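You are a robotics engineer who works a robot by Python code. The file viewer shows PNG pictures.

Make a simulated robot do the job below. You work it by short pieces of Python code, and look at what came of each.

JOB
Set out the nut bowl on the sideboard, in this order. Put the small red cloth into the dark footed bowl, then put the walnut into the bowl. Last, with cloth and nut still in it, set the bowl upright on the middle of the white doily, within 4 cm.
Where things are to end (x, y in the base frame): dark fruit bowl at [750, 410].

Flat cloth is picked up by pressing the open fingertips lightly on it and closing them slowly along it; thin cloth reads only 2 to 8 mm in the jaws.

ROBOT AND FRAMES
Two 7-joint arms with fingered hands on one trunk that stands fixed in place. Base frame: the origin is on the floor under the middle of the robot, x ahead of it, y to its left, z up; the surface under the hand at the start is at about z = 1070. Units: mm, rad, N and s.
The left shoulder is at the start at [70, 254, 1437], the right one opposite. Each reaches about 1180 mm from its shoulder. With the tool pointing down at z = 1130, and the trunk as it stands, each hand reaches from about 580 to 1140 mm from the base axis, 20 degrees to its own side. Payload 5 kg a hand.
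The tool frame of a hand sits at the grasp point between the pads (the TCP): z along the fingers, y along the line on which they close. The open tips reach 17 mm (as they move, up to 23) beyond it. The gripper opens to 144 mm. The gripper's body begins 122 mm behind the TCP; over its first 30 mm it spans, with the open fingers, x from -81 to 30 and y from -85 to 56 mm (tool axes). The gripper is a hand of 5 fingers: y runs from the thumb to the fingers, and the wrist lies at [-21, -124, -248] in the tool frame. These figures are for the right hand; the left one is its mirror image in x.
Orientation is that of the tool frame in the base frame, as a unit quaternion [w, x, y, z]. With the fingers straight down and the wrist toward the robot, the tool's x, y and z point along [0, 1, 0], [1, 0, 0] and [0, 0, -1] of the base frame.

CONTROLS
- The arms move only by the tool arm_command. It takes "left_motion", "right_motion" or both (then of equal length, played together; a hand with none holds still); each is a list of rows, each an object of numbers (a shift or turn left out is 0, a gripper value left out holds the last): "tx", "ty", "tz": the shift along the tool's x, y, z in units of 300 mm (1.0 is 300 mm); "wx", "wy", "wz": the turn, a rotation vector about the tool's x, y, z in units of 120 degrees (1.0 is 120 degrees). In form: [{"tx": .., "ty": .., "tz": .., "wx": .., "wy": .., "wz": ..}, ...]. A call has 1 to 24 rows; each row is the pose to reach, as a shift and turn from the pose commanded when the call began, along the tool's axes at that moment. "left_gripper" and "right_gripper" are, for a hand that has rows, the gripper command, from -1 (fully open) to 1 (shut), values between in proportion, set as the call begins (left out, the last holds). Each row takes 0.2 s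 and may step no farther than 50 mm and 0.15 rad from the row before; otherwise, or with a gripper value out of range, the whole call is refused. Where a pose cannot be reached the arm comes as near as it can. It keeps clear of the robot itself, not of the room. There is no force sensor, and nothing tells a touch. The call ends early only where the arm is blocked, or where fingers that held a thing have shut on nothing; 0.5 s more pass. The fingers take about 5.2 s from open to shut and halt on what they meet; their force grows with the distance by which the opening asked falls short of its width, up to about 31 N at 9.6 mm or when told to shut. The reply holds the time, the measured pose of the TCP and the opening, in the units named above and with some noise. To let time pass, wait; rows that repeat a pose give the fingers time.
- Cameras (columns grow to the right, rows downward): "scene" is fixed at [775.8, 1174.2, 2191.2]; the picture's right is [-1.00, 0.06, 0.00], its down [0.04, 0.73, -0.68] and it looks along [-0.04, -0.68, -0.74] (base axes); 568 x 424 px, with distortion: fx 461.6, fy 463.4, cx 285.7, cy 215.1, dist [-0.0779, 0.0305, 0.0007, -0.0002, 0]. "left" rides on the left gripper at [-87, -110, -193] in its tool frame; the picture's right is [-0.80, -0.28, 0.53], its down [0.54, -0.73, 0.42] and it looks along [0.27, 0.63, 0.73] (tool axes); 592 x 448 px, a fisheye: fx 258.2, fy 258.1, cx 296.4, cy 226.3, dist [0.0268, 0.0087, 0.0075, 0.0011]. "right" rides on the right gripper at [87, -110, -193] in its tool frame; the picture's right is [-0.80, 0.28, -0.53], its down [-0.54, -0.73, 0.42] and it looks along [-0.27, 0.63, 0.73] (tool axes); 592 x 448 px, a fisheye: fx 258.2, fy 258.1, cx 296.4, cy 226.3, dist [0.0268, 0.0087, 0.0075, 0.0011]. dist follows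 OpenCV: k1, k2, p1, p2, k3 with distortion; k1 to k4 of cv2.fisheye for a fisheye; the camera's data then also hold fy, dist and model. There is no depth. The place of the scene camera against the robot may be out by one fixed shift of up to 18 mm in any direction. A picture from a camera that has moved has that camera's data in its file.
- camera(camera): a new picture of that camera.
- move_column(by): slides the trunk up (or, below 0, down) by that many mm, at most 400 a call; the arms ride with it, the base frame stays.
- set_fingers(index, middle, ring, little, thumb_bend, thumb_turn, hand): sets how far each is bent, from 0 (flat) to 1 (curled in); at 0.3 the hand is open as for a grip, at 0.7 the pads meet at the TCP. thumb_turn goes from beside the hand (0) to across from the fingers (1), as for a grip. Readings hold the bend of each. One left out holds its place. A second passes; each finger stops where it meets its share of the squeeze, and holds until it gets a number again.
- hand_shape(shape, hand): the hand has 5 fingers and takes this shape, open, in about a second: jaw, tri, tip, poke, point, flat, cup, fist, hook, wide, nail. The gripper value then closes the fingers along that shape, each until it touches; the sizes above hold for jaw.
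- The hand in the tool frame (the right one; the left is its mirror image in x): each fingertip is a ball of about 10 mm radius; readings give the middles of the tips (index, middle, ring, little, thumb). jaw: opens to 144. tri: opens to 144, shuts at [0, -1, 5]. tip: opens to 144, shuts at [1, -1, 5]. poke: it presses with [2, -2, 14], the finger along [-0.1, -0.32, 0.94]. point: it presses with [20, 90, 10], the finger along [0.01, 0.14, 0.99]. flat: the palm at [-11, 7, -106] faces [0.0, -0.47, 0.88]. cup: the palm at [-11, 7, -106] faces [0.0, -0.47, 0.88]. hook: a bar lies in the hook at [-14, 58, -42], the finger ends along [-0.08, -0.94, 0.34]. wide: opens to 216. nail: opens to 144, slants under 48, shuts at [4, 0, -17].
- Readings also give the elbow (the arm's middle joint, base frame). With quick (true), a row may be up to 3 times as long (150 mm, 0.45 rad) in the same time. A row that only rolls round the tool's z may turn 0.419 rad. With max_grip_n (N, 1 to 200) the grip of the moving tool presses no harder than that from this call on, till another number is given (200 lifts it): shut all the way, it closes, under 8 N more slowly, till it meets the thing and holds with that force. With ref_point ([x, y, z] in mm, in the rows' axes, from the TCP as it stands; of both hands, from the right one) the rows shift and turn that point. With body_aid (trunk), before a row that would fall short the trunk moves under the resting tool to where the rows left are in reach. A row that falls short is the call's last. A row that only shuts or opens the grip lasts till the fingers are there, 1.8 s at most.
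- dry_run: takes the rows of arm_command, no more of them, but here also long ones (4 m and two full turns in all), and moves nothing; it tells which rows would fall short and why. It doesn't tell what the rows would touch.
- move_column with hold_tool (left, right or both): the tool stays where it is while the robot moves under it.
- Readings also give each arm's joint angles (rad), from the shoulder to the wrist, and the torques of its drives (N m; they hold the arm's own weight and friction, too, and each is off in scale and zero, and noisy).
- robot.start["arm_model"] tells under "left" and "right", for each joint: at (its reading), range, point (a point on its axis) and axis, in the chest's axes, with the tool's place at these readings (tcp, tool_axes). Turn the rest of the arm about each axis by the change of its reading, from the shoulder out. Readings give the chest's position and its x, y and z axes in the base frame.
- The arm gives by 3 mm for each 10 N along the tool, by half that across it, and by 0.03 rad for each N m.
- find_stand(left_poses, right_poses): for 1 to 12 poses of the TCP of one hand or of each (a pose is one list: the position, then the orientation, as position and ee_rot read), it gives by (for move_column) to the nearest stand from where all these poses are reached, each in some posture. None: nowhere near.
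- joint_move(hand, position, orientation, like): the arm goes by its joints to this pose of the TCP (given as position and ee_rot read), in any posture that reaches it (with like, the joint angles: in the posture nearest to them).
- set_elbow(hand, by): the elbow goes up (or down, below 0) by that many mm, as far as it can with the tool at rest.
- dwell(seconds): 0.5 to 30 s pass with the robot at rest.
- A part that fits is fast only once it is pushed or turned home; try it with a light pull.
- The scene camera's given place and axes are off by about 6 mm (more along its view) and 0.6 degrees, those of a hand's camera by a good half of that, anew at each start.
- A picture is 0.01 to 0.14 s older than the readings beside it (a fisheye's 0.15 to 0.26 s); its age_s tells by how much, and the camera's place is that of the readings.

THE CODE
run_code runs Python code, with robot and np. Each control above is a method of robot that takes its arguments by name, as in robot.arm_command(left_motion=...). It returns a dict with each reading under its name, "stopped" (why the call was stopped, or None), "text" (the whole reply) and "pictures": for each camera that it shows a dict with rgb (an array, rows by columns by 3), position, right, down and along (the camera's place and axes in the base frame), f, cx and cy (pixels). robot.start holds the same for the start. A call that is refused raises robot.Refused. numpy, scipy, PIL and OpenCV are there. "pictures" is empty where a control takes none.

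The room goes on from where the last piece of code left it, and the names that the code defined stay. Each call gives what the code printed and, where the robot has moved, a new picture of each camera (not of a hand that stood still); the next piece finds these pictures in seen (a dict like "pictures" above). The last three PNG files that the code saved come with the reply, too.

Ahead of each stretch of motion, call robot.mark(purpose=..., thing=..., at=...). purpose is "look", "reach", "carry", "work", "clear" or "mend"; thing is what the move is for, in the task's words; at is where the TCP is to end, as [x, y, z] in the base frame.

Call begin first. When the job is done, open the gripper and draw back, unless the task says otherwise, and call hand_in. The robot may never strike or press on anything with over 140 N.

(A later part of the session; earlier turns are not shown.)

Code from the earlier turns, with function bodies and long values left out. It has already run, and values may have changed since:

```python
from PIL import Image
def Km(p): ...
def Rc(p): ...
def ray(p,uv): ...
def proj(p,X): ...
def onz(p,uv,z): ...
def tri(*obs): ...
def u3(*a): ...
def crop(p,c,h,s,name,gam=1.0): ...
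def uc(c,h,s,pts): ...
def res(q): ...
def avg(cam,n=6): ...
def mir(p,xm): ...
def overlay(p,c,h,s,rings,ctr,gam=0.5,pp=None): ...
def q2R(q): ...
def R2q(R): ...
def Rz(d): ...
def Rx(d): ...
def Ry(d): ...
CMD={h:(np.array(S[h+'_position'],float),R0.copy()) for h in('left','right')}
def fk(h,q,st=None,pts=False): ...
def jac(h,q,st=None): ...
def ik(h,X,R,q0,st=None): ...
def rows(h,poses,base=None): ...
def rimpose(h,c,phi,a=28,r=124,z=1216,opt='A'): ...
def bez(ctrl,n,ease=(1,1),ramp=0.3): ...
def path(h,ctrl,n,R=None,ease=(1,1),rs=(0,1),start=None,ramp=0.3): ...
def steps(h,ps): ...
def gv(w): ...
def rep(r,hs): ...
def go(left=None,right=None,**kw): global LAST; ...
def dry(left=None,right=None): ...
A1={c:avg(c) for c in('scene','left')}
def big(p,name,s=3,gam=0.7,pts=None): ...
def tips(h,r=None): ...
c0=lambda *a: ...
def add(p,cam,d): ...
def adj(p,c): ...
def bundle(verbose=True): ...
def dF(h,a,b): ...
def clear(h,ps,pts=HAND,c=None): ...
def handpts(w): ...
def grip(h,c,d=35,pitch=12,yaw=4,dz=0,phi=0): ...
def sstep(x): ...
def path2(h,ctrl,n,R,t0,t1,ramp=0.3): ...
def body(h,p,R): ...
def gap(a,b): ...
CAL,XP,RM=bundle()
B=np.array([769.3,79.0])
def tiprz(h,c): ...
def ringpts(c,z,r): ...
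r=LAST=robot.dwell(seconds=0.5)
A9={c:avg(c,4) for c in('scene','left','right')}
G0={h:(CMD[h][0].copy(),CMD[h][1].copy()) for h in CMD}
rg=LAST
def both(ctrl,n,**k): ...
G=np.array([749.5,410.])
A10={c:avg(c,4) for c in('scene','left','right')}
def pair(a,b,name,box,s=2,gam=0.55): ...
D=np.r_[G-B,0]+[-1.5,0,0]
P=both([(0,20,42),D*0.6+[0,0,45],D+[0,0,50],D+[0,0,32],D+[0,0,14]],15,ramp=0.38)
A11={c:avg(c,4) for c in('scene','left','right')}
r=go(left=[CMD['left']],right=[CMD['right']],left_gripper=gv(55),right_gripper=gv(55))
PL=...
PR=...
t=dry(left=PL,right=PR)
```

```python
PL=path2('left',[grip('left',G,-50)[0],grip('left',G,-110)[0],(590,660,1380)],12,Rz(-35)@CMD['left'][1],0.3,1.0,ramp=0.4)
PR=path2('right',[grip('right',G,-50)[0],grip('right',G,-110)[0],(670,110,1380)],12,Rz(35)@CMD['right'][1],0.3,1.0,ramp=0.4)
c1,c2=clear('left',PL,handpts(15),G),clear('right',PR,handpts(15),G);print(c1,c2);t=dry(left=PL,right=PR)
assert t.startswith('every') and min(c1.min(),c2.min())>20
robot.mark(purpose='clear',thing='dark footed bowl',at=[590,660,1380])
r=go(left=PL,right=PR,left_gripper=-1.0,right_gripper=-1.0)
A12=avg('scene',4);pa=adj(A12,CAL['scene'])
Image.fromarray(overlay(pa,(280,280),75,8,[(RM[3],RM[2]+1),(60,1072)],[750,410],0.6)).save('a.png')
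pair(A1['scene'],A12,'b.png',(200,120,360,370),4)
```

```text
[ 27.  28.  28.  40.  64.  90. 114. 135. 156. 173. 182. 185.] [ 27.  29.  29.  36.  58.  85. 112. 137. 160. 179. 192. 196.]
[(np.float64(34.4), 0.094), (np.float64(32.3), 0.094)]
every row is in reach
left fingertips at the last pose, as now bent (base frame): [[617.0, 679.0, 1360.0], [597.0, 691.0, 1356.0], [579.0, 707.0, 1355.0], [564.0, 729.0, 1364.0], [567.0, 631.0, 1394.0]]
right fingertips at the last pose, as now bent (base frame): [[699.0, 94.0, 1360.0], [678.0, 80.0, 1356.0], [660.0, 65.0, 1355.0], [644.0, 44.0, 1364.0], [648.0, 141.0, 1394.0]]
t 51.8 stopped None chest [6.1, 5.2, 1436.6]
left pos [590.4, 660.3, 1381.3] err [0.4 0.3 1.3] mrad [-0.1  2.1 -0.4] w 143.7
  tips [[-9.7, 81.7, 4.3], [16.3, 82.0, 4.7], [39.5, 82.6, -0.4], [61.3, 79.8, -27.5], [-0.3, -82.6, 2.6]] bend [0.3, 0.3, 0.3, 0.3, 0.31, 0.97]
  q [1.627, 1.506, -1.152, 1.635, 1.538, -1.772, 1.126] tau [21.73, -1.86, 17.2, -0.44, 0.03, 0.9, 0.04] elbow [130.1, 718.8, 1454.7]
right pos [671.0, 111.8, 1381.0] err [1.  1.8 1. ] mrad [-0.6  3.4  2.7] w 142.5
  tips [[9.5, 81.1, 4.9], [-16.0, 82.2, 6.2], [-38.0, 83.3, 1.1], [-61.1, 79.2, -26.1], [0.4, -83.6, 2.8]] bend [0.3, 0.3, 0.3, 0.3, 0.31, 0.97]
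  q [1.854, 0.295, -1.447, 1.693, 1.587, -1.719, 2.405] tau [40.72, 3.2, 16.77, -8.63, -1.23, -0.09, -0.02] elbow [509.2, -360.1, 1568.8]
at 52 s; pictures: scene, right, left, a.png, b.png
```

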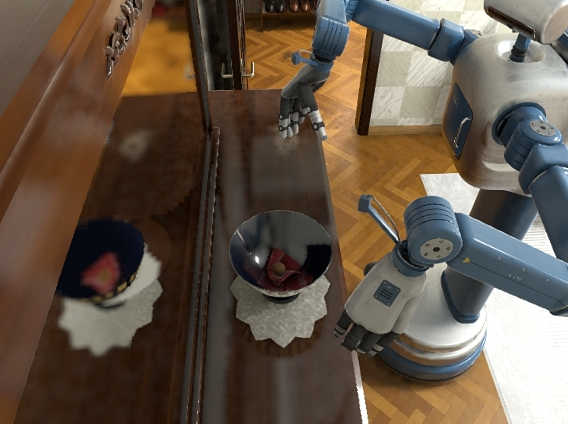

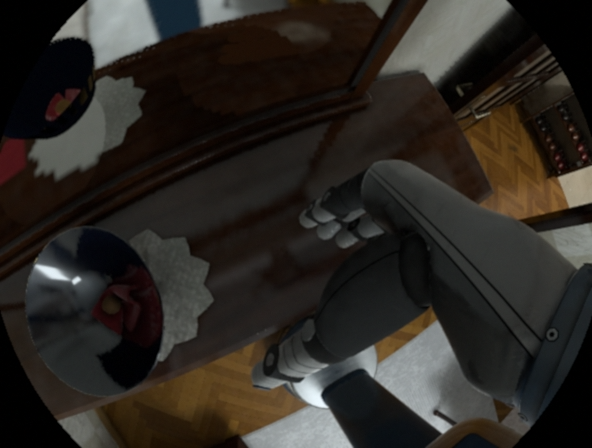

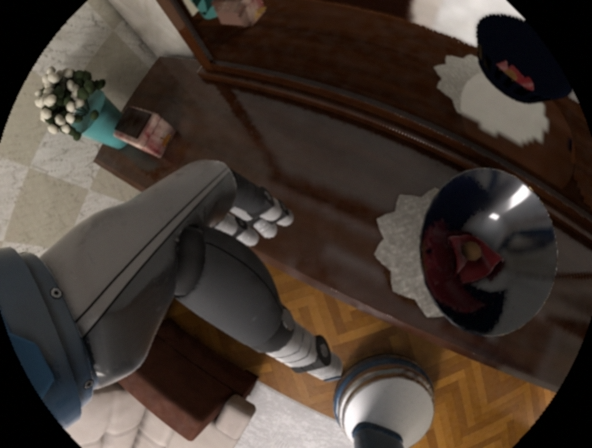

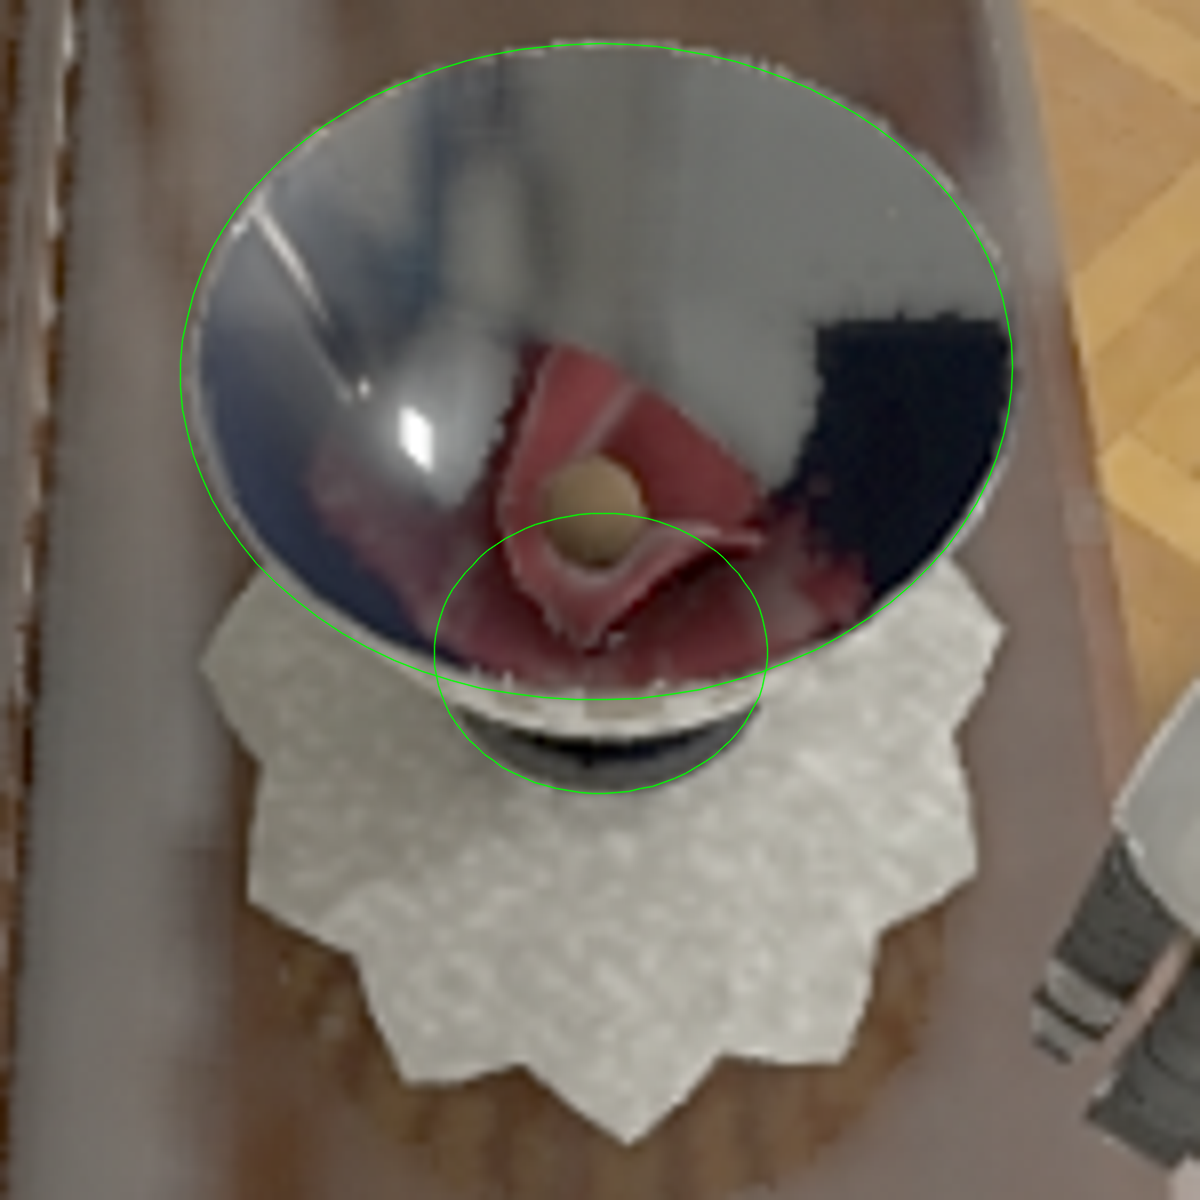

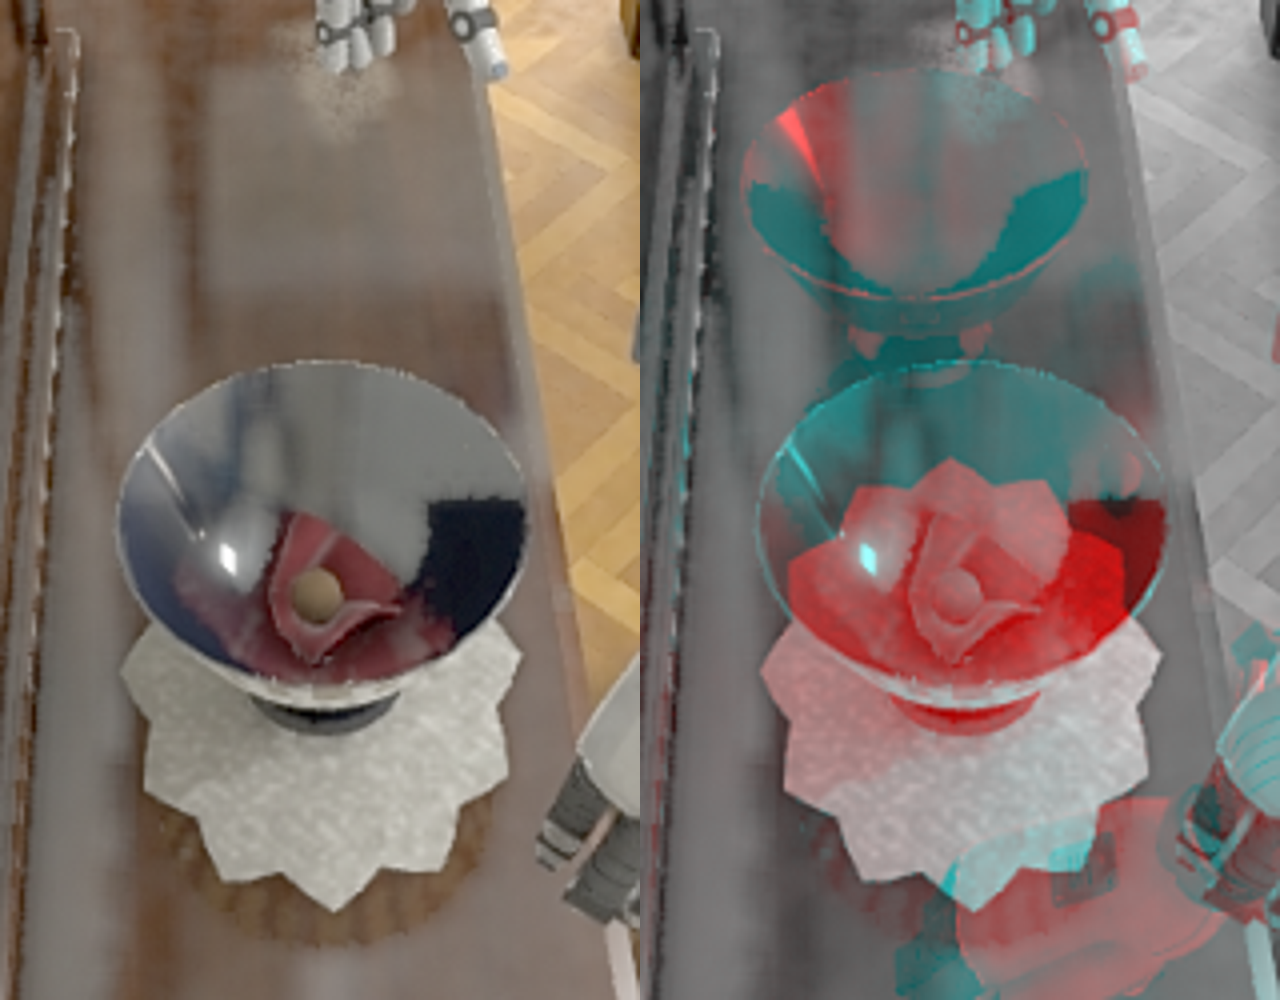

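Request:
hand_in()

```text
Handed in.
```

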